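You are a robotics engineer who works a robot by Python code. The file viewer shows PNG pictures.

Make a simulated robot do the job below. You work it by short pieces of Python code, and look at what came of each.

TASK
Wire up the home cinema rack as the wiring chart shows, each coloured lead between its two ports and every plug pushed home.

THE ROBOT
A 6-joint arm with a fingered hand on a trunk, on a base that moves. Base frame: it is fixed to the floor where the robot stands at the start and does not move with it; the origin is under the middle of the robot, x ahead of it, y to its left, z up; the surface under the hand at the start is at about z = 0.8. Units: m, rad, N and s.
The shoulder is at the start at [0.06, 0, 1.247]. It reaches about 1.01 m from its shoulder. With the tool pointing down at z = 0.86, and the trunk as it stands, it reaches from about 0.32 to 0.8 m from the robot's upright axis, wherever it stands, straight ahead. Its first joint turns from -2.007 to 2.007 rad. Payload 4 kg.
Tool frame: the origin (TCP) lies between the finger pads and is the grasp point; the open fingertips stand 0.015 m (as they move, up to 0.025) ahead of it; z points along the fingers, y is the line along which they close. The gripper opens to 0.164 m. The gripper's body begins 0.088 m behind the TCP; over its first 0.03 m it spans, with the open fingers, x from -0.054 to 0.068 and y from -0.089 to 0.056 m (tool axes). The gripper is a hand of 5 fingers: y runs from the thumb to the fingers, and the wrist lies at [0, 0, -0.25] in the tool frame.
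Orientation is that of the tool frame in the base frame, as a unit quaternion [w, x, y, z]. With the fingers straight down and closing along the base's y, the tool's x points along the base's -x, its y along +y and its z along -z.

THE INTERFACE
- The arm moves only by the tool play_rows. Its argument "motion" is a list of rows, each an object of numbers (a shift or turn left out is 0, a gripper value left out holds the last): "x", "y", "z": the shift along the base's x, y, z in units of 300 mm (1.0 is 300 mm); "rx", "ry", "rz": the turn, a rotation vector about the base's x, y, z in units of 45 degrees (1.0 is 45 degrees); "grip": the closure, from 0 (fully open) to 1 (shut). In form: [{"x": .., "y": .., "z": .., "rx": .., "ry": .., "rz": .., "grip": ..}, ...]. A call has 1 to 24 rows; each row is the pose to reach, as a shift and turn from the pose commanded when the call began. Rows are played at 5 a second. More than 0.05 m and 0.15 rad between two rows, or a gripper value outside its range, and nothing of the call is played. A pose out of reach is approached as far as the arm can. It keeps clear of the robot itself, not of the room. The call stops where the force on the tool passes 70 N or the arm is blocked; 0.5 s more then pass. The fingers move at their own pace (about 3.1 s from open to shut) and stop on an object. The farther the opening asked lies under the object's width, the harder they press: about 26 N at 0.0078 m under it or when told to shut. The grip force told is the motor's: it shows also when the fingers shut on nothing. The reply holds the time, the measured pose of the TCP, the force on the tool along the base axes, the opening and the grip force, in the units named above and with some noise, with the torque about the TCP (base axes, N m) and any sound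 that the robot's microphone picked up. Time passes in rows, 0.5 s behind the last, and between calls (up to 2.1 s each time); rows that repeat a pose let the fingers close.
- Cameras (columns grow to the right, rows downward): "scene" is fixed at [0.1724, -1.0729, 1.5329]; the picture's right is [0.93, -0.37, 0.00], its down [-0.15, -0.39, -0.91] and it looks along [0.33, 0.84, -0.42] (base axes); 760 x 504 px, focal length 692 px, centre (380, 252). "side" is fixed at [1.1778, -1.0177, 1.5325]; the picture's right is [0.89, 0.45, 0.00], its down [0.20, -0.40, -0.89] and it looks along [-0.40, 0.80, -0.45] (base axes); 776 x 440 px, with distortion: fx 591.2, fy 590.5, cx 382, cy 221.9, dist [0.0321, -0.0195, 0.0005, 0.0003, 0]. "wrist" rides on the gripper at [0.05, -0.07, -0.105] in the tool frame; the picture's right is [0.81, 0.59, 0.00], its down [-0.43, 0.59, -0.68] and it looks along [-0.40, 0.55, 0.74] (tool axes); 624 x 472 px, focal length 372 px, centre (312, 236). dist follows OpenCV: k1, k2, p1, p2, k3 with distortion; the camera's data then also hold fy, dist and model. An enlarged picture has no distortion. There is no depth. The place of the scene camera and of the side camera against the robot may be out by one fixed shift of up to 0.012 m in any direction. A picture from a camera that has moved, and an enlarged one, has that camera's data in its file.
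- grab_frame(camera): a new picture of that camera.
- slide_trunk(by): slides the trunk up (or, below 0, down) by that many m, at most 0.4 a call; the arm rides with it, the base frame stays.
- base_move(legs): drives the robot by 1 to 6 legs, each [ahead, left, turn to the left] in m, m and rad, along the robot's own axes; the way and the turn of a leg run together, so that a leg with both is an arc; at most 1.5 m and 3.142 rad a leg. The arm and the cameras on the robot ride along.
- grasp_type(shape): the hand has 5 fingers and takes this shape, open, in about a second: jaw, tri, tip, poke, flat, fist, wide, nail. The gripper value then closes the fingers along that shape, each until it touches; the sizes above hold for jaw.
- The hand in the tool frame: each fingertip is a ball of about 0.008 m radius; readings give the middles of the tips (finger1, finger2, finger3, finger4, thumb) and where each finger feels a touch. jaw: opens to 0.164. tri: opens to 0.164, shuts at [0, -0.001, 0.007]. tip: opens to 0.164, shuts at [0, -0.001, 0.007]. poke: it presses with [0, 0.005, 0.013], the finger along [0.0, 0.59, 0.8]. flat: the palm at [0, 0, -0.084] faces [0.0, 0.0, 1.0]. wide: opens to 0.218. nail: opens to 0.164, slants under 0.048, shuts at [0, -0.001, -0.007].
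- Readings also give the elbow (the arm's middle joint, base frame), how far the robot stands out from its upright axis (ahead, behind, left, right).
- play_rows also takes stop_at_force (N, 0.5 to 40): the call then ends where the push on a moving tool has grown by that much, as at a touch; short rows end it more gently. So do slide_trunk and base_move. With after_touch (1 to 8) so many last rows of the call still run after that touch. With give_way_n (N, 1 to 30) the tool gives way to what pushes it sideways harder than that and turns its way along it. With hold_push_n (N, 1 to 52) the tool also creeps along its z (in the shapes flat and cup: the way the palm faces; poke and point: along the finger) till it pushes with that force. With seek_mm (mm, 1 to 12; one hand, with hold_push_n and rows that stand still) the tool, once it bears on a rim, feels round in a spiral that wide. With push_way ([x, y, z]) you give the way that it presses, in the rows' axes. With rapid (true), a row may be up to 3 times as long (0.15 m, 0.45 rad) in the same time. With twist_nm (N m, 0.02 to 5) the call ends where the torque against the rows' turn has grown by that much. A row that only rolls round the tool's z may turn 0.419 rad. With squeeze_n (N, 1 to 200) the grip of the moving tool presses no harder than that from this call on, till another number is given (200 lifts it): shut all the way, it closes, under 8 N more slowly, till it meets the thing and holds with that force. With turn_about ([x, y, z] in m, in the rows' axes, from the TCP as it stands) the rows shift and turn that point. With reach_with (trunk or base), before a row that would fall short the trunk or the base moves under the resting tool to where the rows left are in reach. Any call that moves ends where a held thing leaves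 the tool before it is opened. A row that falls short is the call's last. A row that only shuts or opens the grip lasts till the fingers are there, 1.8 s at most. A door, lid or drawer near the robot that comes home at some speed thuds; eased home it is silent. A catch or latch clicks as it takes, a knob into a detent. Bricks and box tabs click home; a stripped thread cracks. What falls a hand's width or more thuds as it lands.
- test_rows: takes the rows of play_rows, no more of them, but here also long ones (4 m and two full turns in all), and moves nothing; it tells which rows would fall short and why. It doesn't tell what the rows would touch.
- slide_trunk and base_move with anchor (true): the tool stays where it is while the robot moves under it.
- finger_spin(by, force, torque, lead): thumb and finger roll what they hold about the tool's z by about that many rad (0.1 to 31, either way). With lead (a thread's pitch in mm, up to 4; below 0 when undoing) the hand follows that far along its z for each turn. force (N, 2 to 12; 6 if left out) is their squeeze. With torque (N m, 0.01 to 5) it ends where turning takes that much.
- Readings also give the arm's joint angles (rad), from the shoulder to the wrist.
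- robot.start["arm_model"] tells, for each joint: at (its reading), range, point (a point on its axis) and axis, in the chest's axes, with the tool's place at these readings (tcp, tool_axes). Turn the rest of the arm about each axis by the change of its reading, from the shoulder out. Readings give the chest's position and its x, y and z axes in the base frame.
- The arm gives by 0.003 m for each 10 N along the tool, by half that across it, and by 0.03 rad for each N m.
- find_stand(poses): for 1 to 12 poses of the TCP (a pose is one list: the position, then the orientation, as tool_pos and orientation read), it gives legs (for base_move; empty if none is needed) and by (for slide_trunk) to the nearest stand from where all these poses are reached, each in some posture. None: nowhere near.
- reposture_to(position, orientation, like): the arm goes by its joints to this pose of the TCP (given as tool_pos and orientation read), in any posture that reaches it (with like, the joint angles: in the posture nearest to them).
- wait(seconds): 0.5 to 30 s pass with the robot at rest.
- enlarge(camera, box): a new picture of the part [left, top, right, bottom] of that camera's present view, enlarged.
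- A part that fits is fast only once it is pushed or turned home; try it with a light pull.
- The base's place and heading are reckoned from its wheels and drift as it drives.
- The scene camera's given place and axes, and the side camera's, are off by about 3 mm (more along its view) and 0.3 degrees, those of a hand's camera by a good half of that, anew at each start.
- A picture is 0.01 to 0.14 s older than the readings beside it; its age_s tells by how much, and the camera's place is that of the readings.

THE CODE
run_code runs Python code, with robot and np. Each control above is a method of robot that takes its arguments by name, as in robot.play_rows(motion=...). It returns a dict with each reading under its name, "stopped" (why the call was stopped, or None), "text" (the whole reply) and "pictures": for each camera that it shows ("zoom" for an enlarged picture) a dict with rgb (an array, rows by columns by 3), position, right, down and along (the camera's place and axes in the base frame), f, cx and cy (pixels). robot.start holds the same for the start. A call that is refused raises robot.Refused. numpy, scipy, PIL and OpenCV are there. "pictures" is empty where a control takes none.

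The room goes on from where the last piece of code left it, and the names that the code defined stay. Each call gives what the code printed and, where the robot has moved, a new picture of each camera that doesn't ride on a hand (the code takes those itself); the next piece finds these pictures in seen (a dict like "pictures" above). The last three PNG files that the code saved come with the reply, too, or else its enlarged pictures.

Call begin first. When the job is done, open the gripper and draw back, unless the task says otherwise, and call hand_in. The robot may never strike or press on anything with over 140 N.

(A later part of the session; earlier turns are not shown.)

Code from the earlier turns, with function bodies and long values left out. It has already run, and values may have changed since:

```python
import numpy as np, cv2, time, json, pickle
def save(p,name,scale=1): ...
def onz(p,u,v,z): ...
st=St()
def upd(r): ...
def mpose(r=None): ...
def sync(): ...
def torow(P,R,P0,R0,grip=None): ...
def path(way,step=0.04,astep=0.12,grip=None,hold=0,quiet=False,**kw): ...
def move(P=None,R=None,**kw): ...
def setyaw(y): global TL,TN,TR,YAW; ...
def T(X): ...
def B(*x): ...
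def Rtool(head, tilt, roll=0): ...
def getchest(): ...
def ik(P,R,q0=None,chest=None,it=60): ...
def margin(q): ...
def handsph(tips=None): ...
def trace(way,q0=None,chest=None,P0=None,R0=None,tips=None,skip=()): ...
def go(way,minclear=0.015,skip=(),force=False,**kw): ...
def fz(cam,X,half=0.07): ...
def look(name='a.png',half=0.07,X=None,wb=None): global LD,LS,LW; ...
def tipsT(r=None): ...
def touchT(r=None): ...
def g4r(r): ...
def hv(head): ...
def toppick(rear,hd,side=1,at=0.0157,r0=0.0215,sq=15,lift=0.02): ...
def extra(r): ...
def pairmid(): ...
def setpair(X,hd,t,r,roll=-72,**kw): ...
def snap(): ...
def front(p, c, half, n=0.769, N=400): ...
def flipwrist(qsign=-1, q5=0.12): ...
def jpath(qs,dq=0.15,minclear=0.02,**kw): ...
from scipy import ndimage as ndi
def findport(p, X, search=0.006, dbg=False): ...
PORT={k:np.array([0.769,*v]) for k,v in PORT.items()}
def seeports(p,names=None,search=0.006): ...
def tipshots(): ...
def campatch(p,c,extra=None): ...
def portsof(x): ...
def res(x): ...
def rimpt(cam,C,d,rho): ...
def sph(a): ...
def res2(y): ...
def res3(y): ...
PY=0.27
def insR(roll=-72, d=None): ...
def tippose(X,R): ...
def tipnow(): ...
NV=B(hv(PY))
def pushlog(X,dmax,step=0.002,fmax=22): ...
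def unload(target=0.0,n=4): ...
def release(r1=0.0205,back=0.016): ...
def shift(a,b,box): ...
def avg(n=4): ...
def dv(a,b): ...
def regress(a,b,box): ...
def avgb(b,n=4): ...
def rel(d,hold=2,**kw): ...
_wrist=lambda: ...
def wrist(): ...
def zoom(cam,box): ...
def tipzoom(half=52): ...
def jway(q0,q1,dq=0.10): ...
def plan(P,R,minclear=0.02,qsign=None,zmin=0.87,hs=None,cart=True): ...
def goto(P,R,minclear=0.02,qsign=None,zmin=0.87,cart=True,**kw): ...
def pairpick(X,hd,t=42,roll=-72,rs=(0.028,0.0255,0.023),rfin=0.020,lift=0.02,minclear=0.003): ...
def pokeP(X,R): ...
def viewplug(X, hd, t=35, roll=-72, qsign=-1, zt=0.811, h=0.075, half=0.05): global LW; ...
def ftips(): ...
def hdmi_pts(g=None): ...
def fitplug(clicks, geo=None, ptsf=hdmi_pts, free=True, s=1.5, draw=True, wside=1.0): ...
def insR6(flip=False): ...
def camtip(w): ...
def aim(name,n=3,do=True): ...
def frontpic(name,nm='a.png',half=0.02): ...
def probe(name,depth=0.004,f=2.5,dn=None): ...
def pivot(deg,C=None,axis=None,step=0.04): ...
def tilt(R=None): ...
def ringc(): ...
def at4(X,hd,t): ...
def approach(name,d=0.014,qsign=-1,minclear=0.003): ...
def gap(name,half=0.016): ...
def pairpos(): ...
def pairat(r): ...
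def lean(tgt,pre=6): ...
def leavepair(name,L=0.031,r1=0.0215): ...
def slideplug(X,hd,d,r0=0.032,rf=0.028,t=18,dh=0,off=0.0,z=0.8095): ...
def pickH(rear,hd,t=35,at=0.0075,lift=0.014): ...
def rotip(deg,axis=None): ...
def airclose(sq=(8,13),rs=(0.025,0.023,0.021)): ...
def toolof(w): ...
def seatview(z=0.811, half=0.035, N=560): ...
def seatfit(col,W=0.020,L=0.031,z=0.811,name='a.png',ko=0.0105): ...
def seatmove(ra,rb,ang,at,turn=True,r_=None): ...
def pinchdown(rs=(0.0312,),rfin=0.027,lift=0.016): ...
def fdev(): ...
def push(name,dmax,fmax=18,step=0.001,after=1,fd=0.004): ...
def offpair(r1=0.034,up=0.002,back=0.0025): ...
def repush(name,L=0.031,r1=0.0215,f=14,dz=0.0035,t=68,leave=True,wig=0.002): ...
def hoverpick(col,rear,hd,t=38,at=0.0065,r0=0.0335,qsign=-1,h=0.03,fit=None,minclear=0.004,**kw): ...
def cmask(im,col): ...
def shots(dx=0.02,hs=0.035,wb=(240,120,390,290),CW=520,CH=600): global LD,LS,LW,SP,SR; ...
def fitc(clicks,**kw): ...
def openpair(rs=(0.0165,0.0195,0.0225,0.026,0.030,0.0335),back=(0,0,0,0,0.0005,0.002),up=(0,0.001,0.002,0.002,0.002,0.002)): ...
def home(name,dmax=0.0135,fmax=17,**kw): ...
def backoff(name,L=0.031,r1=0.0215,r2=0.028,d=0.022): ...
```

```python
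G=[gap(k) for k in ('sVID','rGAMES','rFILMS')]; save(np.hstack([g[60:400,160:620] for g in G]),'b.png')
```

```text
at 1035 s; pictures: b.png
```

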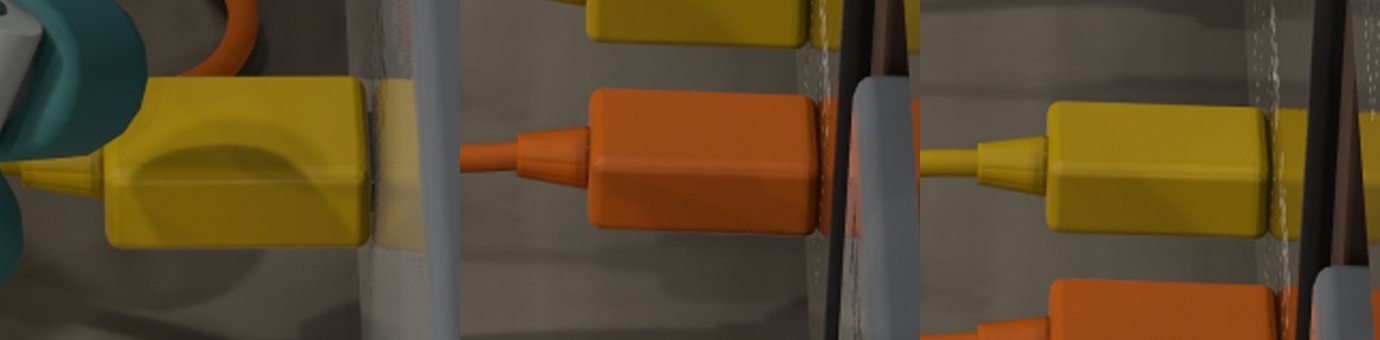

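```python
def wiggle(name,fz_=-2.0):
    o=[]; ex=[]
    for i in range(7):
        r=move(st.P+[0,0,0.001],hold=2,quiet=True); F=T(r['mean force']); o.append(F.round(1).tolist()); ex+=extra(r)
        if F[2]<fz_: break
    P0=st.P+[0,0,-0.001]; r=path([(P0+B(d),st.R) for d in ([0.0005,0.0015,0],[0.001,-0.0015,0],[0.001,0,0])],step=0.001,hold=2,quiet=True); ex+=extra(r); print(o,T(r['mean force']).round(1),ex)
def repush(name,L=0.031,r1=0.0215,f=13,dz=0.003,t=68,leave=True):
    X=PORT[name]; r0=(st.r['opening']+0.016)/2
    C=T(st.P+st.R@pairat(r0)); nb=X[0]-L-0.015
    move(st.P+TN*(nb-C[0]),step=0.004,quiet=True)
    R=Rtool(PY,t,-72); C=B(nb,X[1],X[2]+dz)
    go([(C-R@pairat(r0),R)],step=0.004,astep=0.05,minclear=0.001,quiet=True)
    path([(C-R@pairat(r1),R)],step=0.004,grip=g4r(r1),hold=3,quiet=True); print('behind',touchT(),((tipsT()[2:4]-X)*1000).round(1).tolist())
    o=[]
    for i in range(25):
        r=move(st.P+NV*0.0016+[0,0,0.0003*(len(o)>0 and o[-1][1]<-2)],hold=2,quiet=True); F=T(r['mean force']); o.append((round(float((tipsT()[2:4,0].mean()-X[0])*1000),1),round(float(F[0]),1)))
        if -F[0]>f or tipsT()[2:4,0].mean()>X[0]-L-0.001: break
    print(o,F.round(1),touchT()); G=[gap(name)]; wiggle(name); G.append(gap(name))
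    backoff(name,L,r1); G.append(gap(name))
    if leave: r=move(st.P+B(-0.012,0,0.035),step=0.005,stop_at_force=4,quiet=True); print('left',r['stopped'],touchT())
    save(np.hstack([g[60:400,160:620] for g in G]),'b.png')
repush('sVID')
```

```text
behind {} [[-45.6, -9.2, 6.3], [-46.2, 11.1, 6.6]]
[(-45.4, -0.2), (-43.2, -0.5), (-43.8, -2.6), (-43.1, -6.3), (-43.0, -8.1), (-43.8, -11.6), (-42.4, -14.6)] [-14.6   1.2   1. ] {3: [0.7345, -0.4718, 0.8451], 4: [0.7356, -0.4505, 0.8459]}
[[-15.0, 1.1, 1.2], [-14.7, 0.9, 1.1], [-15.6, 1.3, 0.2], [-14.1, 1.1, -0.8], [-14.4, 0.7, -2.1]] [-15.6   0.5  -0.5] []
left None {}
at 1054 s; pictures: scene, side, b.png
```

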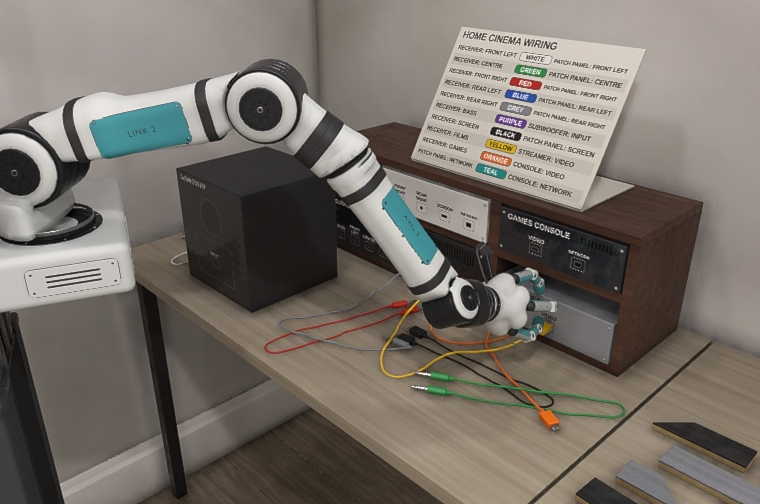

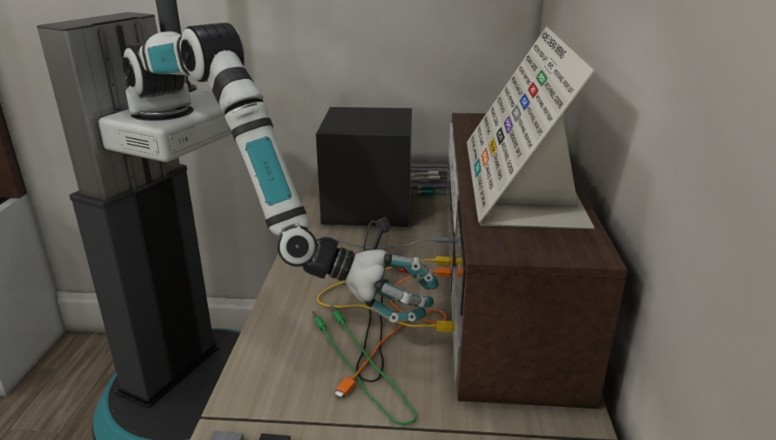

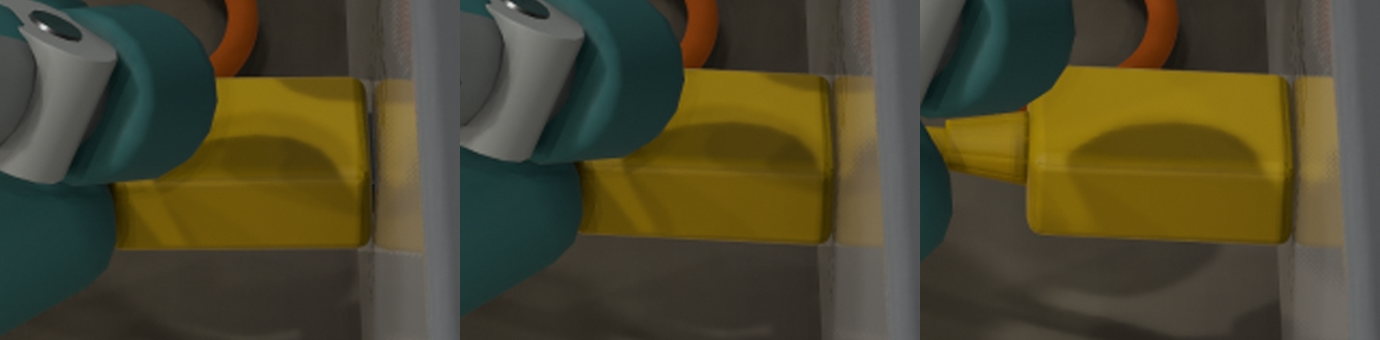

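```python
def locate(col,X,half=0.05,k=25,z=0.8055,cam='side'):
    sd=fz(cam,B(X[0],X[1],z),half); m=cmask(sd['rgb'],col); m=cv2.morphologyEx(m.astype(np.uint8),cv2.MORPH_OPEN,np.ones((k,k),np.uint8)); lab,c=ndi.label(m)
    cs=[T(onz(sd,x,y,z)) for y,x in ndi.center_of_mass(m,lab,range(1,c+1))]; cs.sort(key=lambda c:np.hypot(c[0]-X[0],c[1]-X[1])); print(np.array(cs)); return cs[0]
go([(st.P+B(-0.03,0,0.04),st.R)])
c=locate('orange',(0.575,-0.6))
hoverpick('orange',c-hv(-120)*0.0155,-120,t=35)
pinchdown(); airclose()
```

```text
[[ 0.5783 -0.5978  0.8055]]
Traceback (most recent call last):
  File "code146", line 6, in <module>
    hoverpick('orange',c-hv(-120)*0.0155,-120,t=35)
    ~~~~~~~~~^^^^^^^^^^^^^^^^^^^^^^^^^^^^^^^^^^^^^^
  File "code138", line 6, in hoverpick
    go([(P+[0,0,h],R)],step=0.015,hold=2,minclear=minclear,skip=('table',)); ims=[]
    ~~^^^^^^^^^^^^^^^^^^^^^^^^^^^^^^^^^^^^^^^^^^^^^^^^^^^^^^^^^^^^^^^^^^^^^
Exception: bad path {'q': array([ 0.28,  1.67,  0.  ,  0.22,  2.49, -1.23,  0.39]), 'margin': 0.18, 'maxstep': 0.11, 'err': 0.0023, 'clear': {'rack': (0.059, 'wrist')}}
at 1063 s; pictures: scene, side, 1354_zoom.png
```

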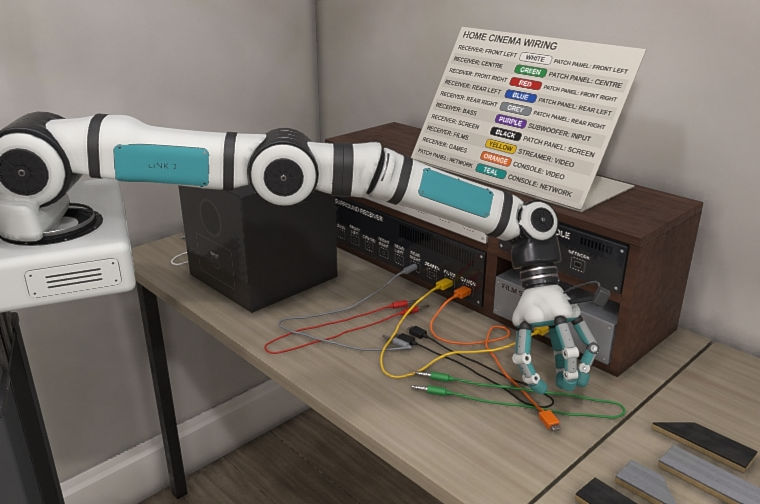

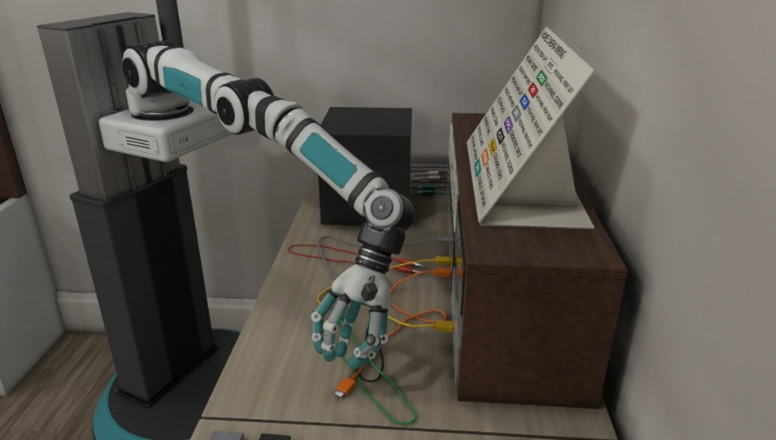

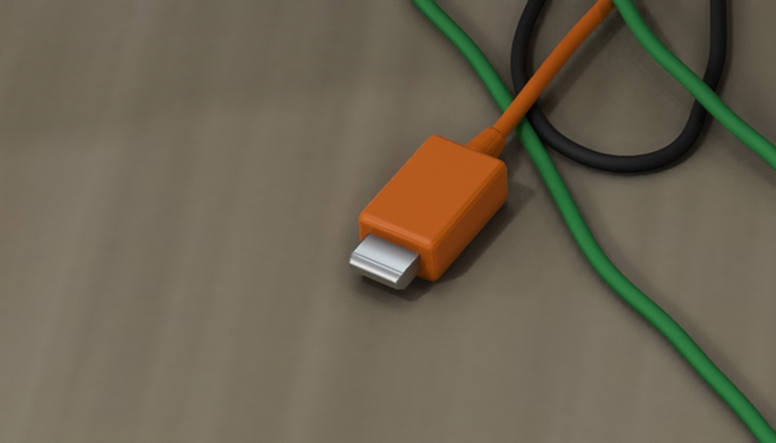

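```python
def trunk(by,anchor=True):
    r=upd(robot.slide_trunk(by=by,anchor=anchor)); print(r['stopped'],extra(r)); sync(); print('chest',st.r['chest position'],st.r['joint angles'])
trunk(-0.08)
hoverpick('orange',c-hv(-120)*0.0155,-120,t=35)
save(zoom('side',[330,320,430,400]),'c.png')
pinchdown(); airclose()
```

```text
None ['out of reach, approached as far as the arm can: row 1']
chest [0.0031, -0.0, 1.2073] [0.279, 1.452, 0.0, 0.496, 2.487, -1.183, 0.429]
seat rear -5.5 -3.7 ang 6.0 len 31.9
seat rear -6.2 0.1 ang -0.5 len 32.2
down [0.8086 0.8082] {}
lift {3: [0.5665, -0.5908, 0.8271], 4: [0.5865, -0.599, 0.8269]}
8 0.0286 8.2 [2, 3, 4, 5] [[10.7, -4.4, 1.2], [7.4, 10.3, 2.5], [-5.4, 18.4, 3.7], [-16.9, -11.6, 4.7], [-0.4, -13.9, 2.9]] []
13 0.0275 13.5 [2, 3, 4] [[7.6, -3.4, 0.0], [7.0, 9.3, 1.4], [-3.3, 16.9, 2.7], [-14.7, -11.8, 4.2], [0.0, -12.1, 1.9]] []
0.0275 13.1 [2, 3, 4] [[7.6, -3.4, 0.0], [7.0, 9.3, 1.4], [-3.3, 16.9, 2.7], [-14.7, -11.8, 4.2], [0.0, -12.2, 1.1]]
at 1086 s; pictures: scene, side, a.png, c.png, b.png
```

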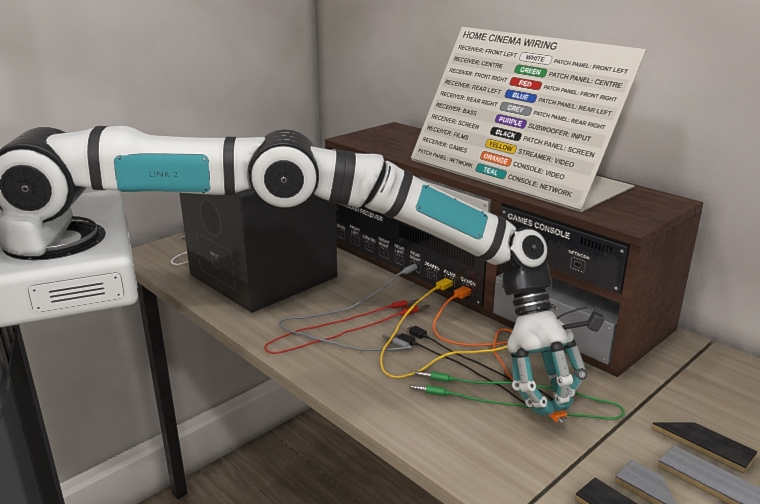

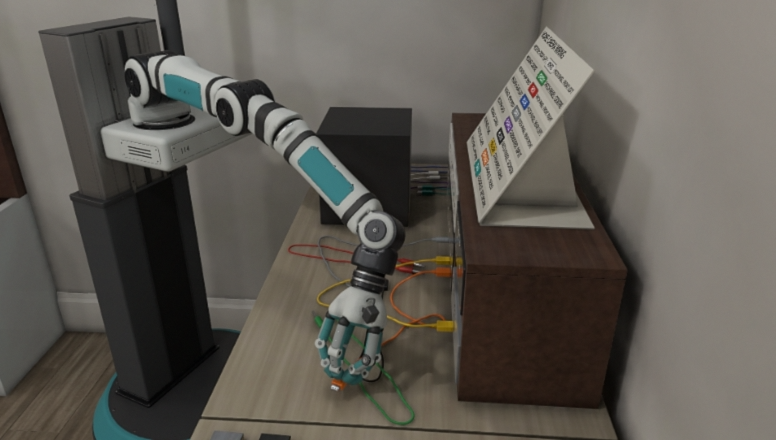

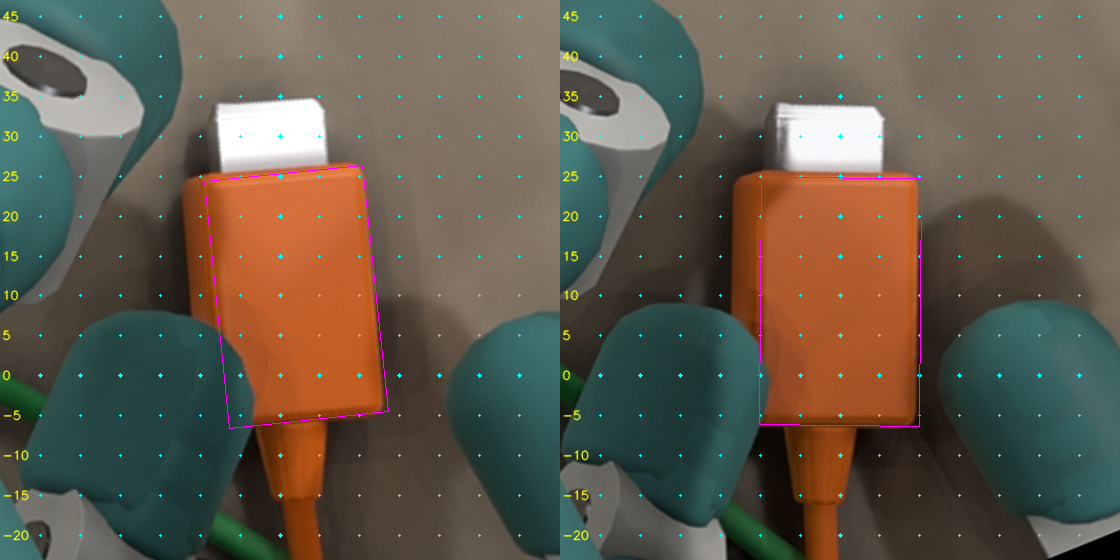

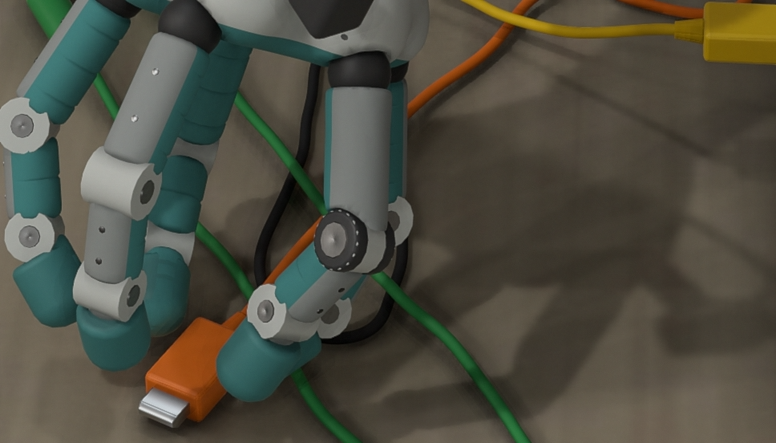

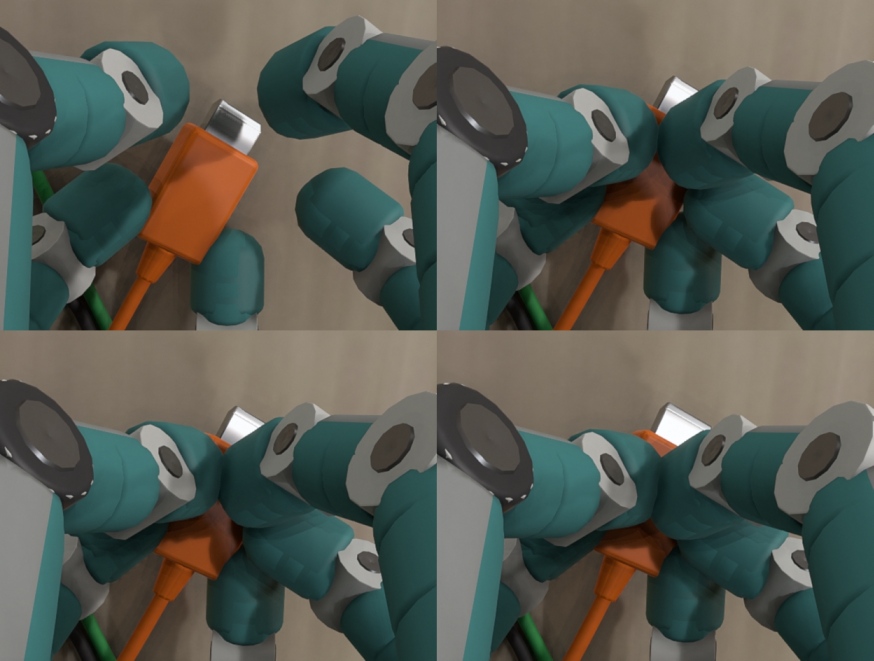

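```python
go([(st.P+B(-0.01,0.02,0.07),st.R)],step=0.01,hold=2); print(touchT())
save(fz('side',B(0.62,-0.5,0.82),0.12),'a.png'); save(fz('scene',B(0.62,-0.5,0.82),0.12),'b.png')
```

```text
{2: [0.5514, -0.5903, 0.9115], 3: [0.5546, -0.5797, 0.906], 4: [0.5741, -0.5863, 0.9043]}
at 1088 s; pictures: scene, side, a.png, b.png
```

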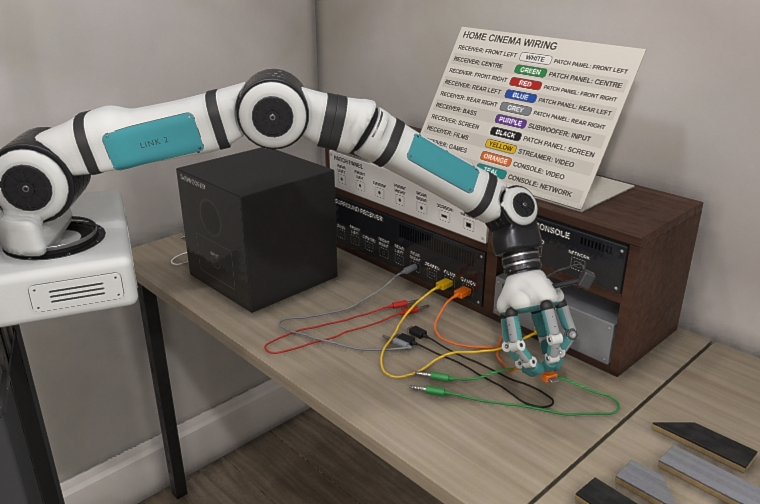

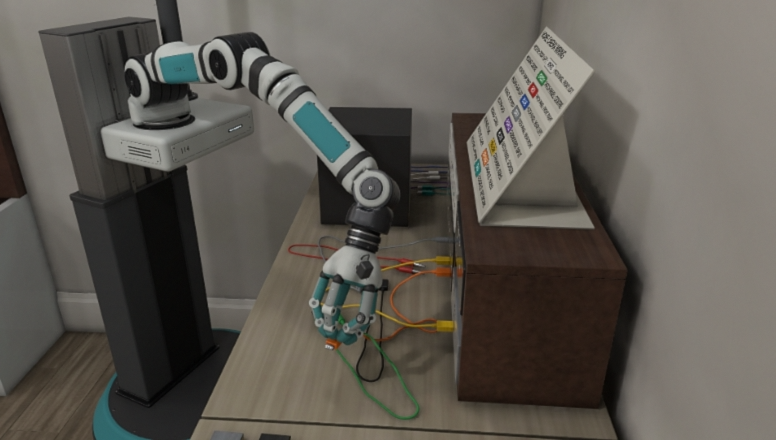

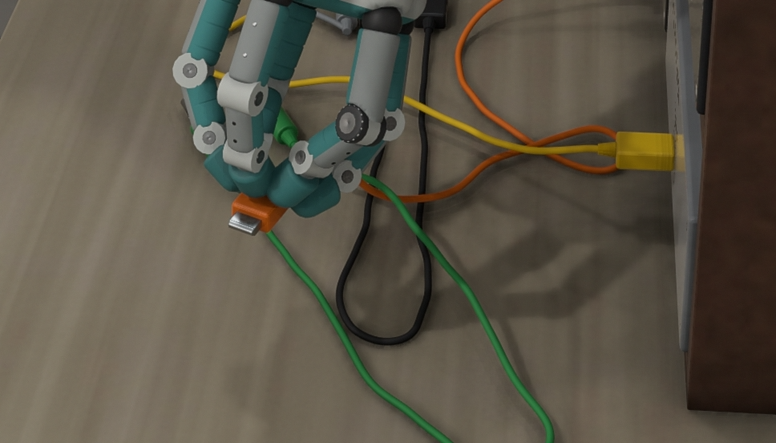

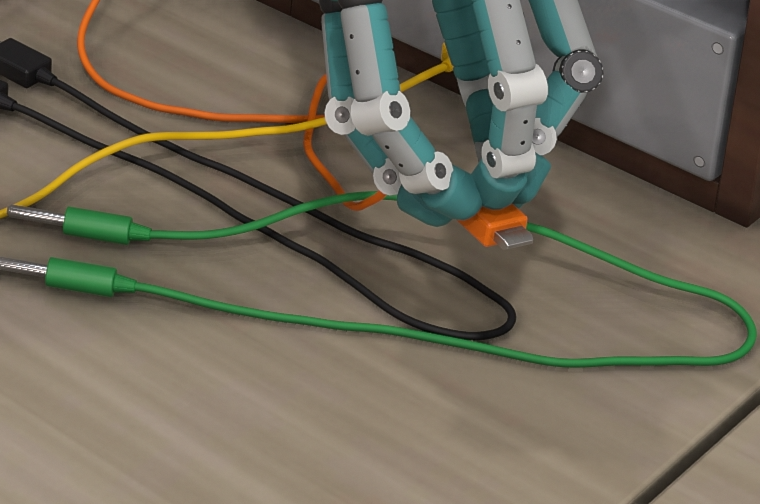

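```python
w=[(B(0.53,-0.50,0.885),Rtool(-125,40,-72)),(B(0.52,-0.42,0.88),Rtool(-135,40,-72)),(B(0.54,-0.33,0.885),Rtool(-135,40,-72))]
print(trace(w)); go(w,step=0.008,astep=0.05,hold=3); print(touchT(),st.r['force'])
save(fz('side',B(0.6,-0.42,0.82),0.12),'a.png'); save(fz('scene',B(0.6,-0.42,0.82),0.12),'b.png')
```

```text
{'q': array([-0.07,  1.05,  0.  ,  1.35,  2.48, -1.19,  1.19]), 'margin': 0.22, 'maxstep': 0.1, 'err': 0.0, 'clear': {'rack': (0.05, 'wrist')}}
{3: [0.5374, -0.3201, 0.8759], 4: [0.5539, -0.335, 0.8745]} [0.5, -0.6, 0.0]
at 1097 s; pictures: scene, side, a.png, b.png
```

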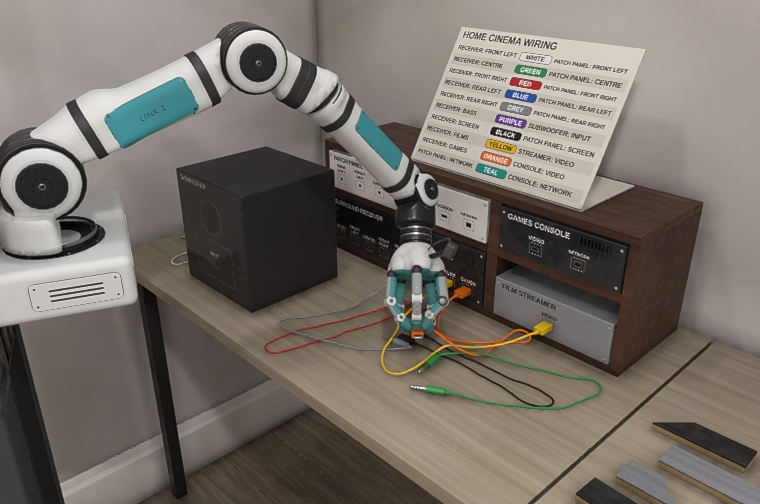

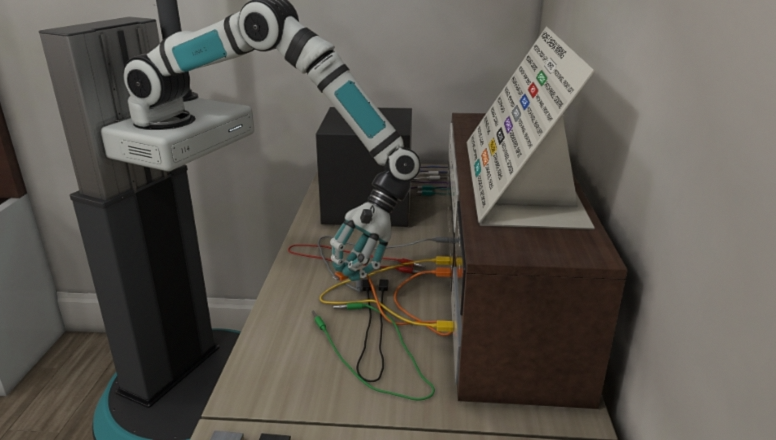

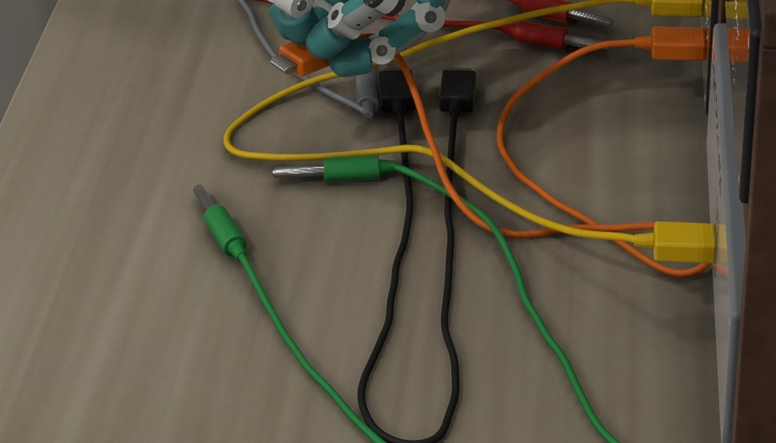

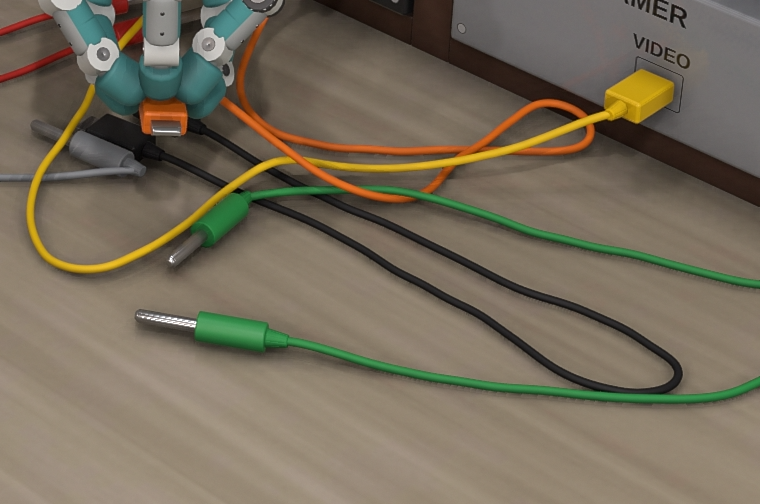

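```python
w=[(B(0.57,-0.38,0.95),Rtool(-115,48,-72)),(B(0.60,-0.41,0.99),Rtool(-70,60,-72)),(B(0.66,-0.42,1.0),Rtool(0,58,-72))]
print(trace(w)); go(w,step=0.012,astep=0.06,hold=3); print(touchT(),st.r['mean force'],ftips()); shots()
```

```text
{'q': array([ 0.41,  0.79,  0.  ,  1.69, -1.33, -0.67,  2.67]), 'margin': 0.22, 'maxstep': 0.14, 'err': 0.0, 'clear': {'rack': (0.05, 'wrist')}}
{3: [0.6581, -0.4302, 0.9901], 4: [0.658, -0.4096, 0.9892]} [0.03, 0.21, -0.41] [[8.4, -2.4, -1.2], [6.4, 8.9, 1.5], [-4.6, 16.0, 2.4], [-16.0, -11.8, 3.5], [0.0, -12.2, 1.1]]
at 1108 s; pictures: scene, side, a.png
```

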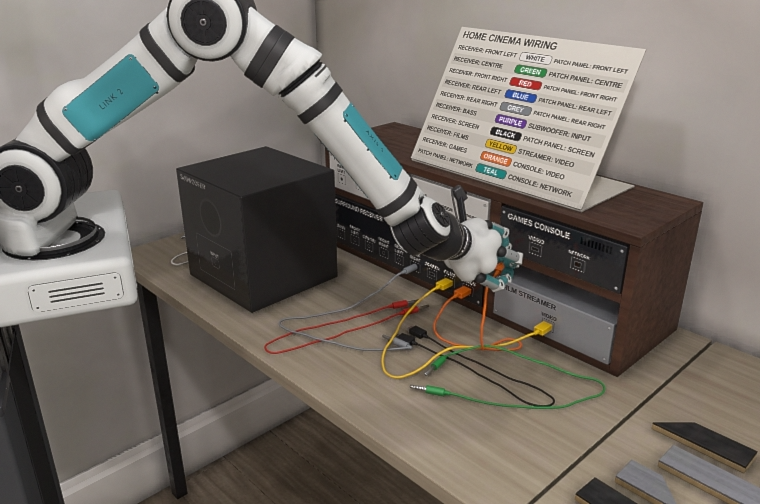

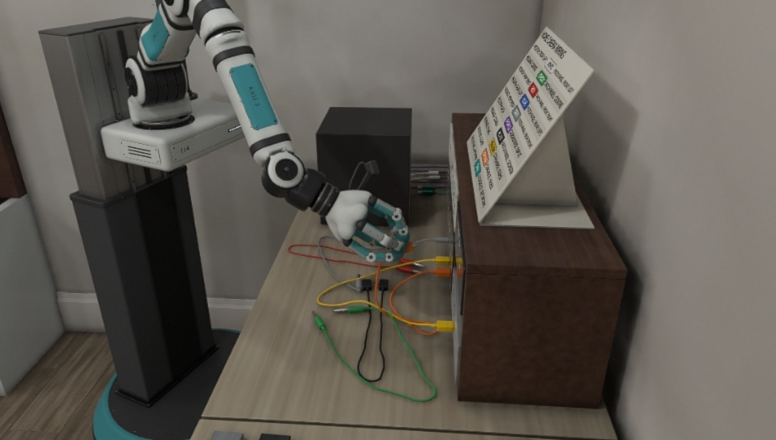

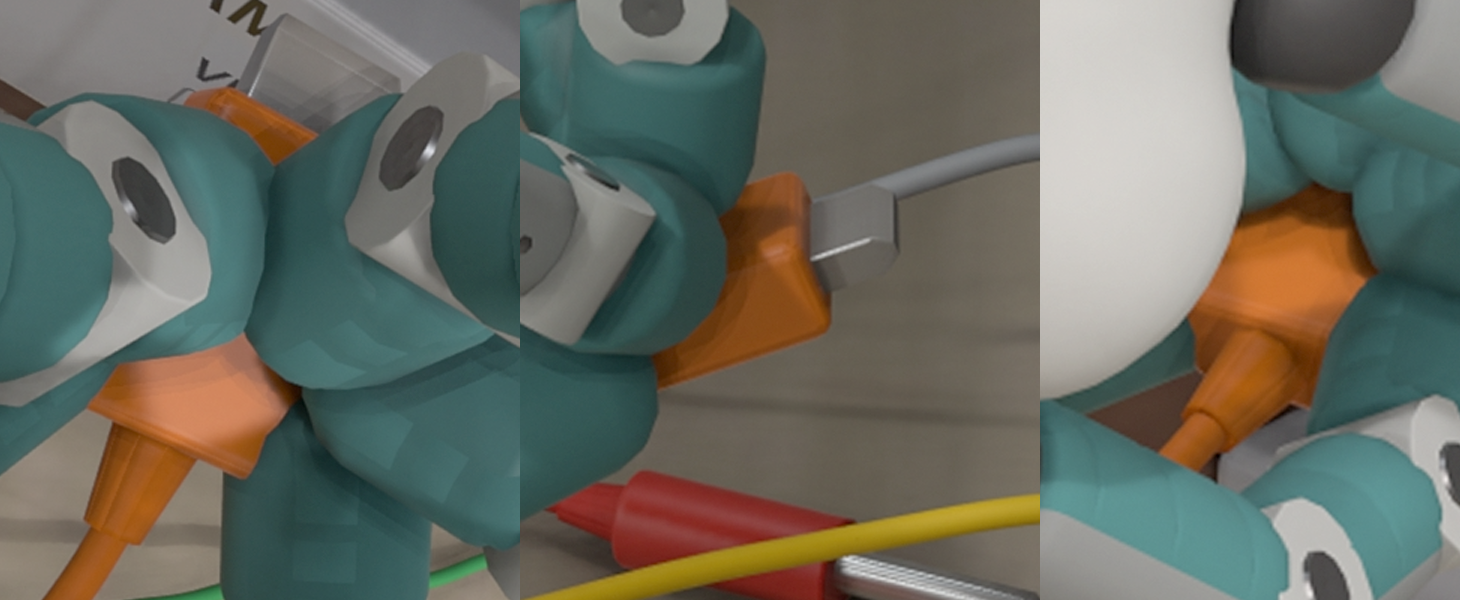

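```python
for s in (16,19):
    r=upd(robot.play_rows(motion=[{'grip':1.0}]*6,squeeze_n=s)); print(s,r['opening'],r['grip_force'],list(touchT()),ftips(),extra(r))
upd(robot.wait(seconds=2)); print(ftips()); shots()
```

```text
16 0.0263 16.4 [3, 4] [[6.8, -2.3, -0.6], [6.4, 8.9, 1.5], [-4.6, 16.0, 2.4], [-15.2, -13.5, 3.9], [0.6, -9.3, 1.0]] []
19 0.027 18.6 [3, 4] [[6.8, -2.3, -0.6], [6.4, 8.9, 1.5], [-3.5, 16.4, 2.2], [-13.9, -12.9, 2.4], [0.1, -9.8, 0.2]] []
[[6.8, -2.3, -0.6], [6.4, 8.9, 1.5], [-3.5, 16.4, 2.2], [-13.9, -12.9, 2.4], [0.1, -9.8, 0.2]]
at 1113 s; pictures: scene, side, a.png
```

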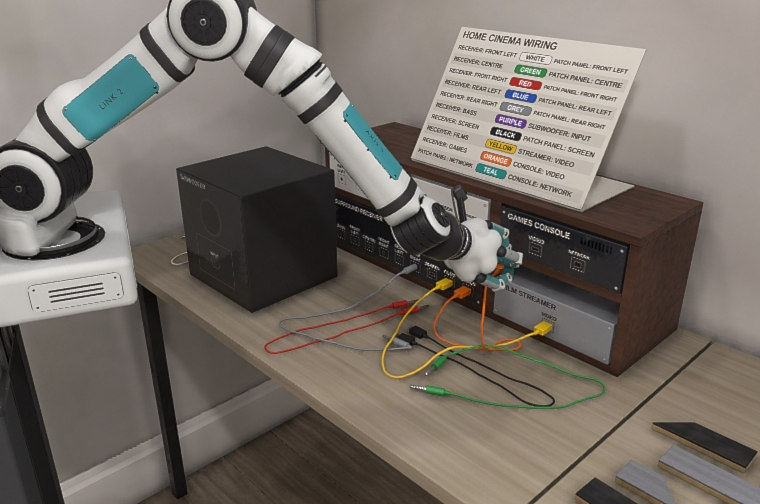

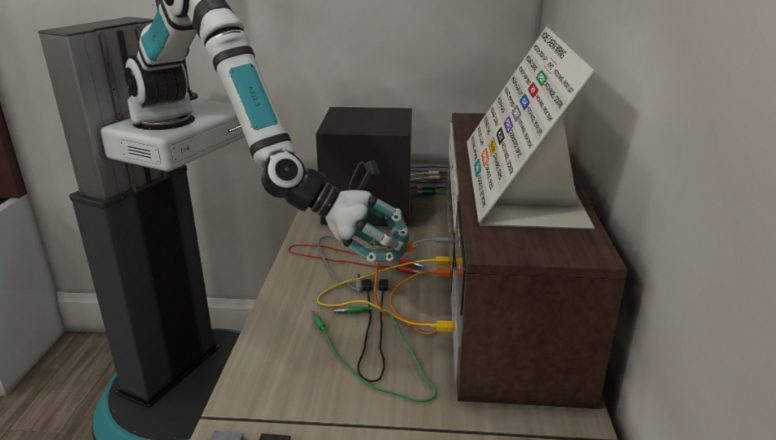

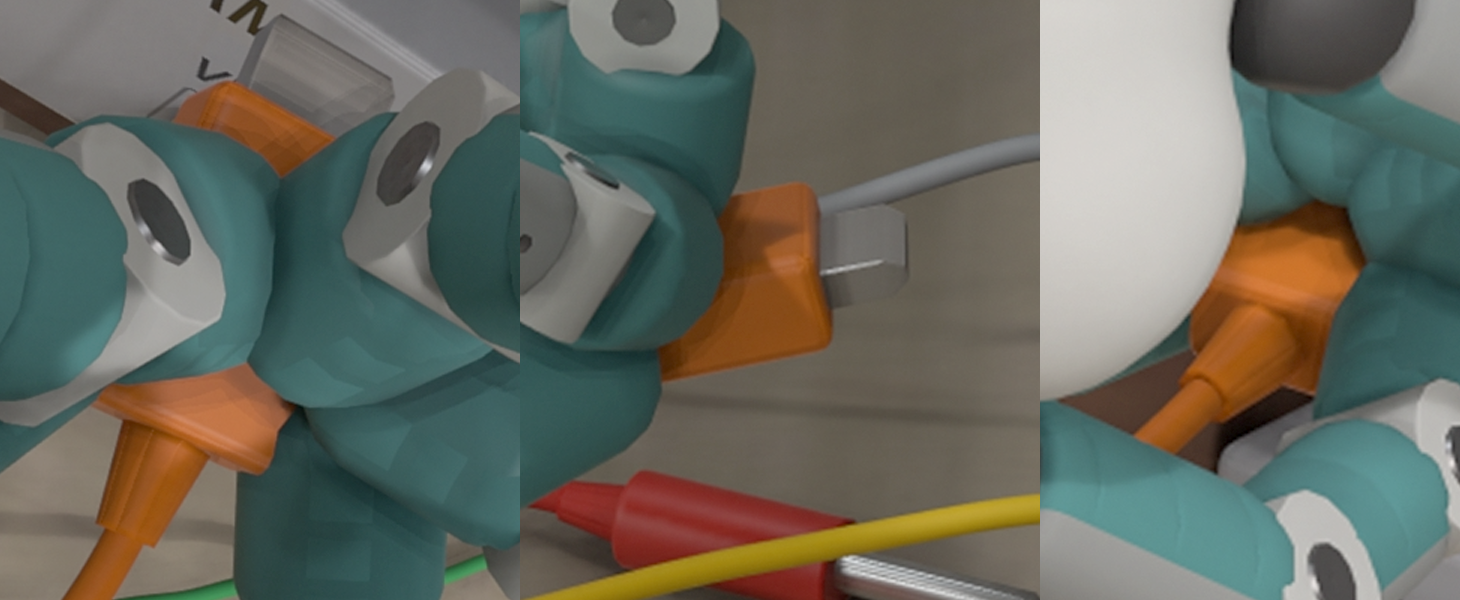

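```python
for s in (22,26):
    r=upd(robot.play_rows(motion=[{'grip':1.0}]*6,squeeze_n=s)); print(s,r['opening'],r['grip_force'],list(touchT()),ftips(),extra(r))
upd(robot.wait(seconds=2)); print(ftips()); shots(wb=(240,110,390,280))
```

```text
22 0.0264 15.5 [3, 4] [[6.8, -2.3, -0.6], [6.4, 8.9, 1.5], [-3.0, 15.6, 3.2], [-13.9, -12.9, 2.4], [0.3, -10.2, 1.0]] []
26 0.0264 17.9 [3, 4] [[6.8, -2.3, -0.6], [6.4, 8.9, 1.5], [-3.0, 15.6, 3.2], [-12.1, -13.0, 2.5], [0.3, -10.2, 1.0]] []
[[6.8, -2.3, -0.6], [6.4, 8.9, 1.5], [-3.0, 15.6, 3.2], [-12.1, -13.0, 2.5], [0.3, -10.2, 1.0]]
at 1117 s; pictures: scene, side, a.png
```

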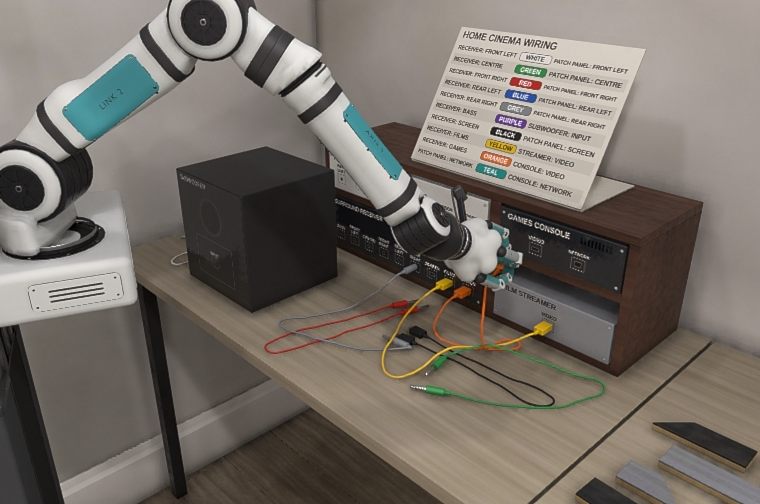

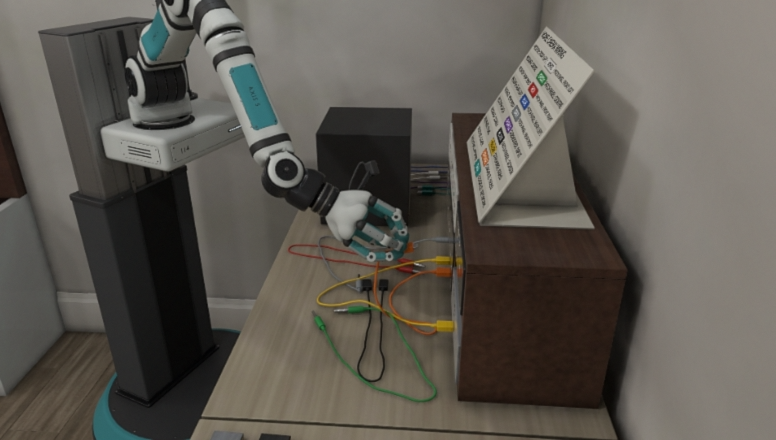

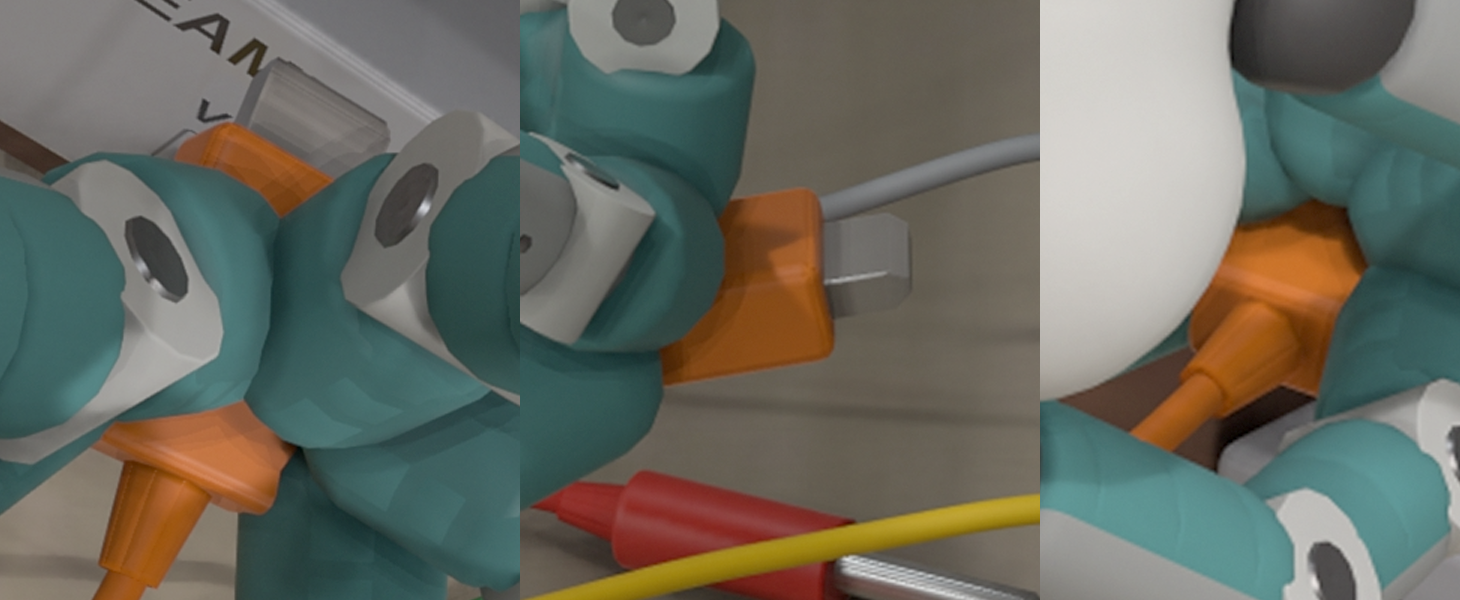

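```python
x=fitc({'w':{'tTL':(277,58),'tTR':(394,127),'tBL':(250,76),'fTL':(230,124),'fTL-fTR':(330,179),'fBL':(178,147),'rTR':(274,504),'rBR':(248,514),'e':(129,571)},
 'd':{'tTL':(906,212),'tTR':(910,268),'tBR':(914,302),'bTL':(823,221),'bTR':(827,283),'bBR':(831,317),'fTL':(814,190),'fTR':(816,270),'fBR':(831,356),'fTL-rTL':(722,204),'fBR-rBR':(664,386)},
 's':{'e':(1203,385)}})
R=insR6(); P,_=tippose(PORT['cVID']+hv(PY)*0.009,R); print(tilt(R),trace([(P-NV*0.03,R),(P,R)]))
print(np.array([T(P+R@np.array(c))-PORT['cVID']+[r_,0,0] for c,r_,n in handsph() if n in('tip','knuckle')][:6]))
approach('cVID'); aim('cVID',n=1); probe('cVID'); print(fdev()); frontpic('cVID')
```

```text
tip T [ 0.6941 -0.4179  0.9942] tool [ 0.0119 -0.006   0.032 ] ypr [  2.7 -11.   -2.2] sd [0.64 0.17 0.81] [0.8 0.8 0.4]
geo [13.7  4.4  9.  20.  11.  31.  11. ] camshift [ 1.1 -0.4 -0.7 -1.1] res 3.6 1.19
46.8941092674382 {'q': array([ 0.27,  0.9 ,  0.  ,  1.35, -1.93, -0.49,  3.43]), 'margin': -0.43, 'maxstep': 0.2, 'err': 0.0, 'clear': {'rack': (0.005, 'knuckle'), 'chart': (0.025, 'knuckle')}}
[[-0.011  -0.0013  0.0179]
 [-0.01   -0.0029  0.0738]
 [-0.0076 -0.0022  0.0436]
 [-0.0268 -0.0026  0.0849]
 [-0.0125 -0.0116  0.0133]
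 [-0.0329 -0.0471  0.0485]]
Traceback (most recent call last):
  File "code153", line 6, in <module>
    approach('cVID'); aim('cVID',n=1); probe('cVID'); print(fdev()); frontpic('cVID')
    ~~~~~~~~^^^^^^^^
  File "code114", line 8, in approach
    go([(P,R)],step=0.008,astep=0.05,hold=3,minclear=minclear); print('tilt',round(tilt(),1),'tip',((tipnow()-X)*1000).round(1))
    ~~^^^^^^^^^^^^^^^^^^^^^^^^^^^^^^^^^^^^^^^^^^^^^^^^^^^^^^^^
Exception: bad path {'q': array([ 0.3 ,  0.85,  0.  ,  1.44, -1.87, -0.49,  3.34]), 'margin': -0.33, 'maxstep': 0.21, 'err': 0.0, 'clear': {'rack': (0.028, 'knuckle'), 'chart': (0.046, 'knuckle')}}
at 1117 s; pictures: none, as the robot has not moved
```

```python
cp,cR=getchest()
for dz in (0,0.05,0.1,0.15,0.2,0.24):
    o=[]
    for t in (47,58,72):
        q,e=ik(B(0.74,-0.417,1.0),Rtool(-2,t,-70),chest=(cp+[0,0,dz],cR)); o.append((round(margin(q),2),q[[3,4,5,6]].round(2).tolist(),round(e,4)))
    print(dz,o)
print(st.r['trunk travel left (down, up)'])
```

```text
0 [(-0.39, [1.39, -1.89, -0.46, 3.39], np.float64(0.0)), (0.16, [1.48, -1.34, -0.55, 2.84], np.float64(0.0)), (0.53, [1.52, -0.98, -0.8, 2.47], np.float64(0.0))]
0.05 [(-0.24, [1.36, -1.76, -0.45, 3.24], np.float64(0.0)), (0.28, [1.44, -1.25, -0.57, 2.73], np.float64(0.0)), (0.58, [1.47, -0.94, -0.83, 2.41], np.float64(0.0))]
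0.1 [(-0.1, [1.32, -1.64, -0.44, 3.11], np.float64(0.0)), (0.36, [1.38, -1.17, -0.59, 2.64], np.float64(0.0)), (0.56, [1.39, -0.91, -0.86, 2.37], np.float64(0.0))]
0.15 [(0.0, [1.26, -1.54, -0.44, 3.0], np.float64(0.0)), (0.43, [1.31, -1.12, -0.61, 2.57], np.float64(0.0)), (0.54, [1.29, -0.89, -0.88, 2.34], np.float64(0.0))]
0.2 [(0.08, [1.17, -1.47, -0.44, 2.93], np.float64(0.0)), (0.47, [1.21, -1.09, -0.62, 2.54], np.float64(0.0)), (0.53, [1.17, -0.88, -0.88, 2.33], np.float64(0.0))]
0.24 [(0.11, [1.08, -1.45, -0.44, 2.9], np.float64(0.0)), (0.48, [1.11, -1.08, -0.62, 2.52], np.float64(0.0)), (0.54, [1.05, -0.89, -0.88, 2.34], np.float64(0.0))]
[-0.735, 0.255]
at 1117 s; pictures: none, as the robot has not moved
```

```python
trunk(0.22); print(touchT(),fdev())
approach('cVID'); aim('cVID',n=1); probe('cVID'); print(fdev()); frontpic('cVID')
```

```text
None []
chest [0.0029, -0.0001, 1.4237] [0.412, 1.295, 0.0, 1.407, -1.096, -0.756, 2.346]
{3: [0.6592, -0.432, 0.9944], 4: [0.6597, -0.4096, 0.9916]} 0.0
tilt 46.9 tip [-14.6   0.3  -0.9]
aim dn,dl,dz [[14.0, -1.9, -0.3]] score 0.51 size [27.96 21.94]
-3.0 [ 0.2 -0.1 -0. ] [] | -2.0 [-0.3  0.1 -0.2] [] | -1.0 [0.1 0.  0.4] [] | -0.0 [-1.  -0.7  1. ] [] | 1.0 [-2.  -0.4  1.1] [] | 2.0 [-2.  -1.2  1.7] [] | 3.0 [-4.6 -0.3  1.8] [] | blocked
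0.0015
at 1131 s; pictures: scene, side, a.png
```

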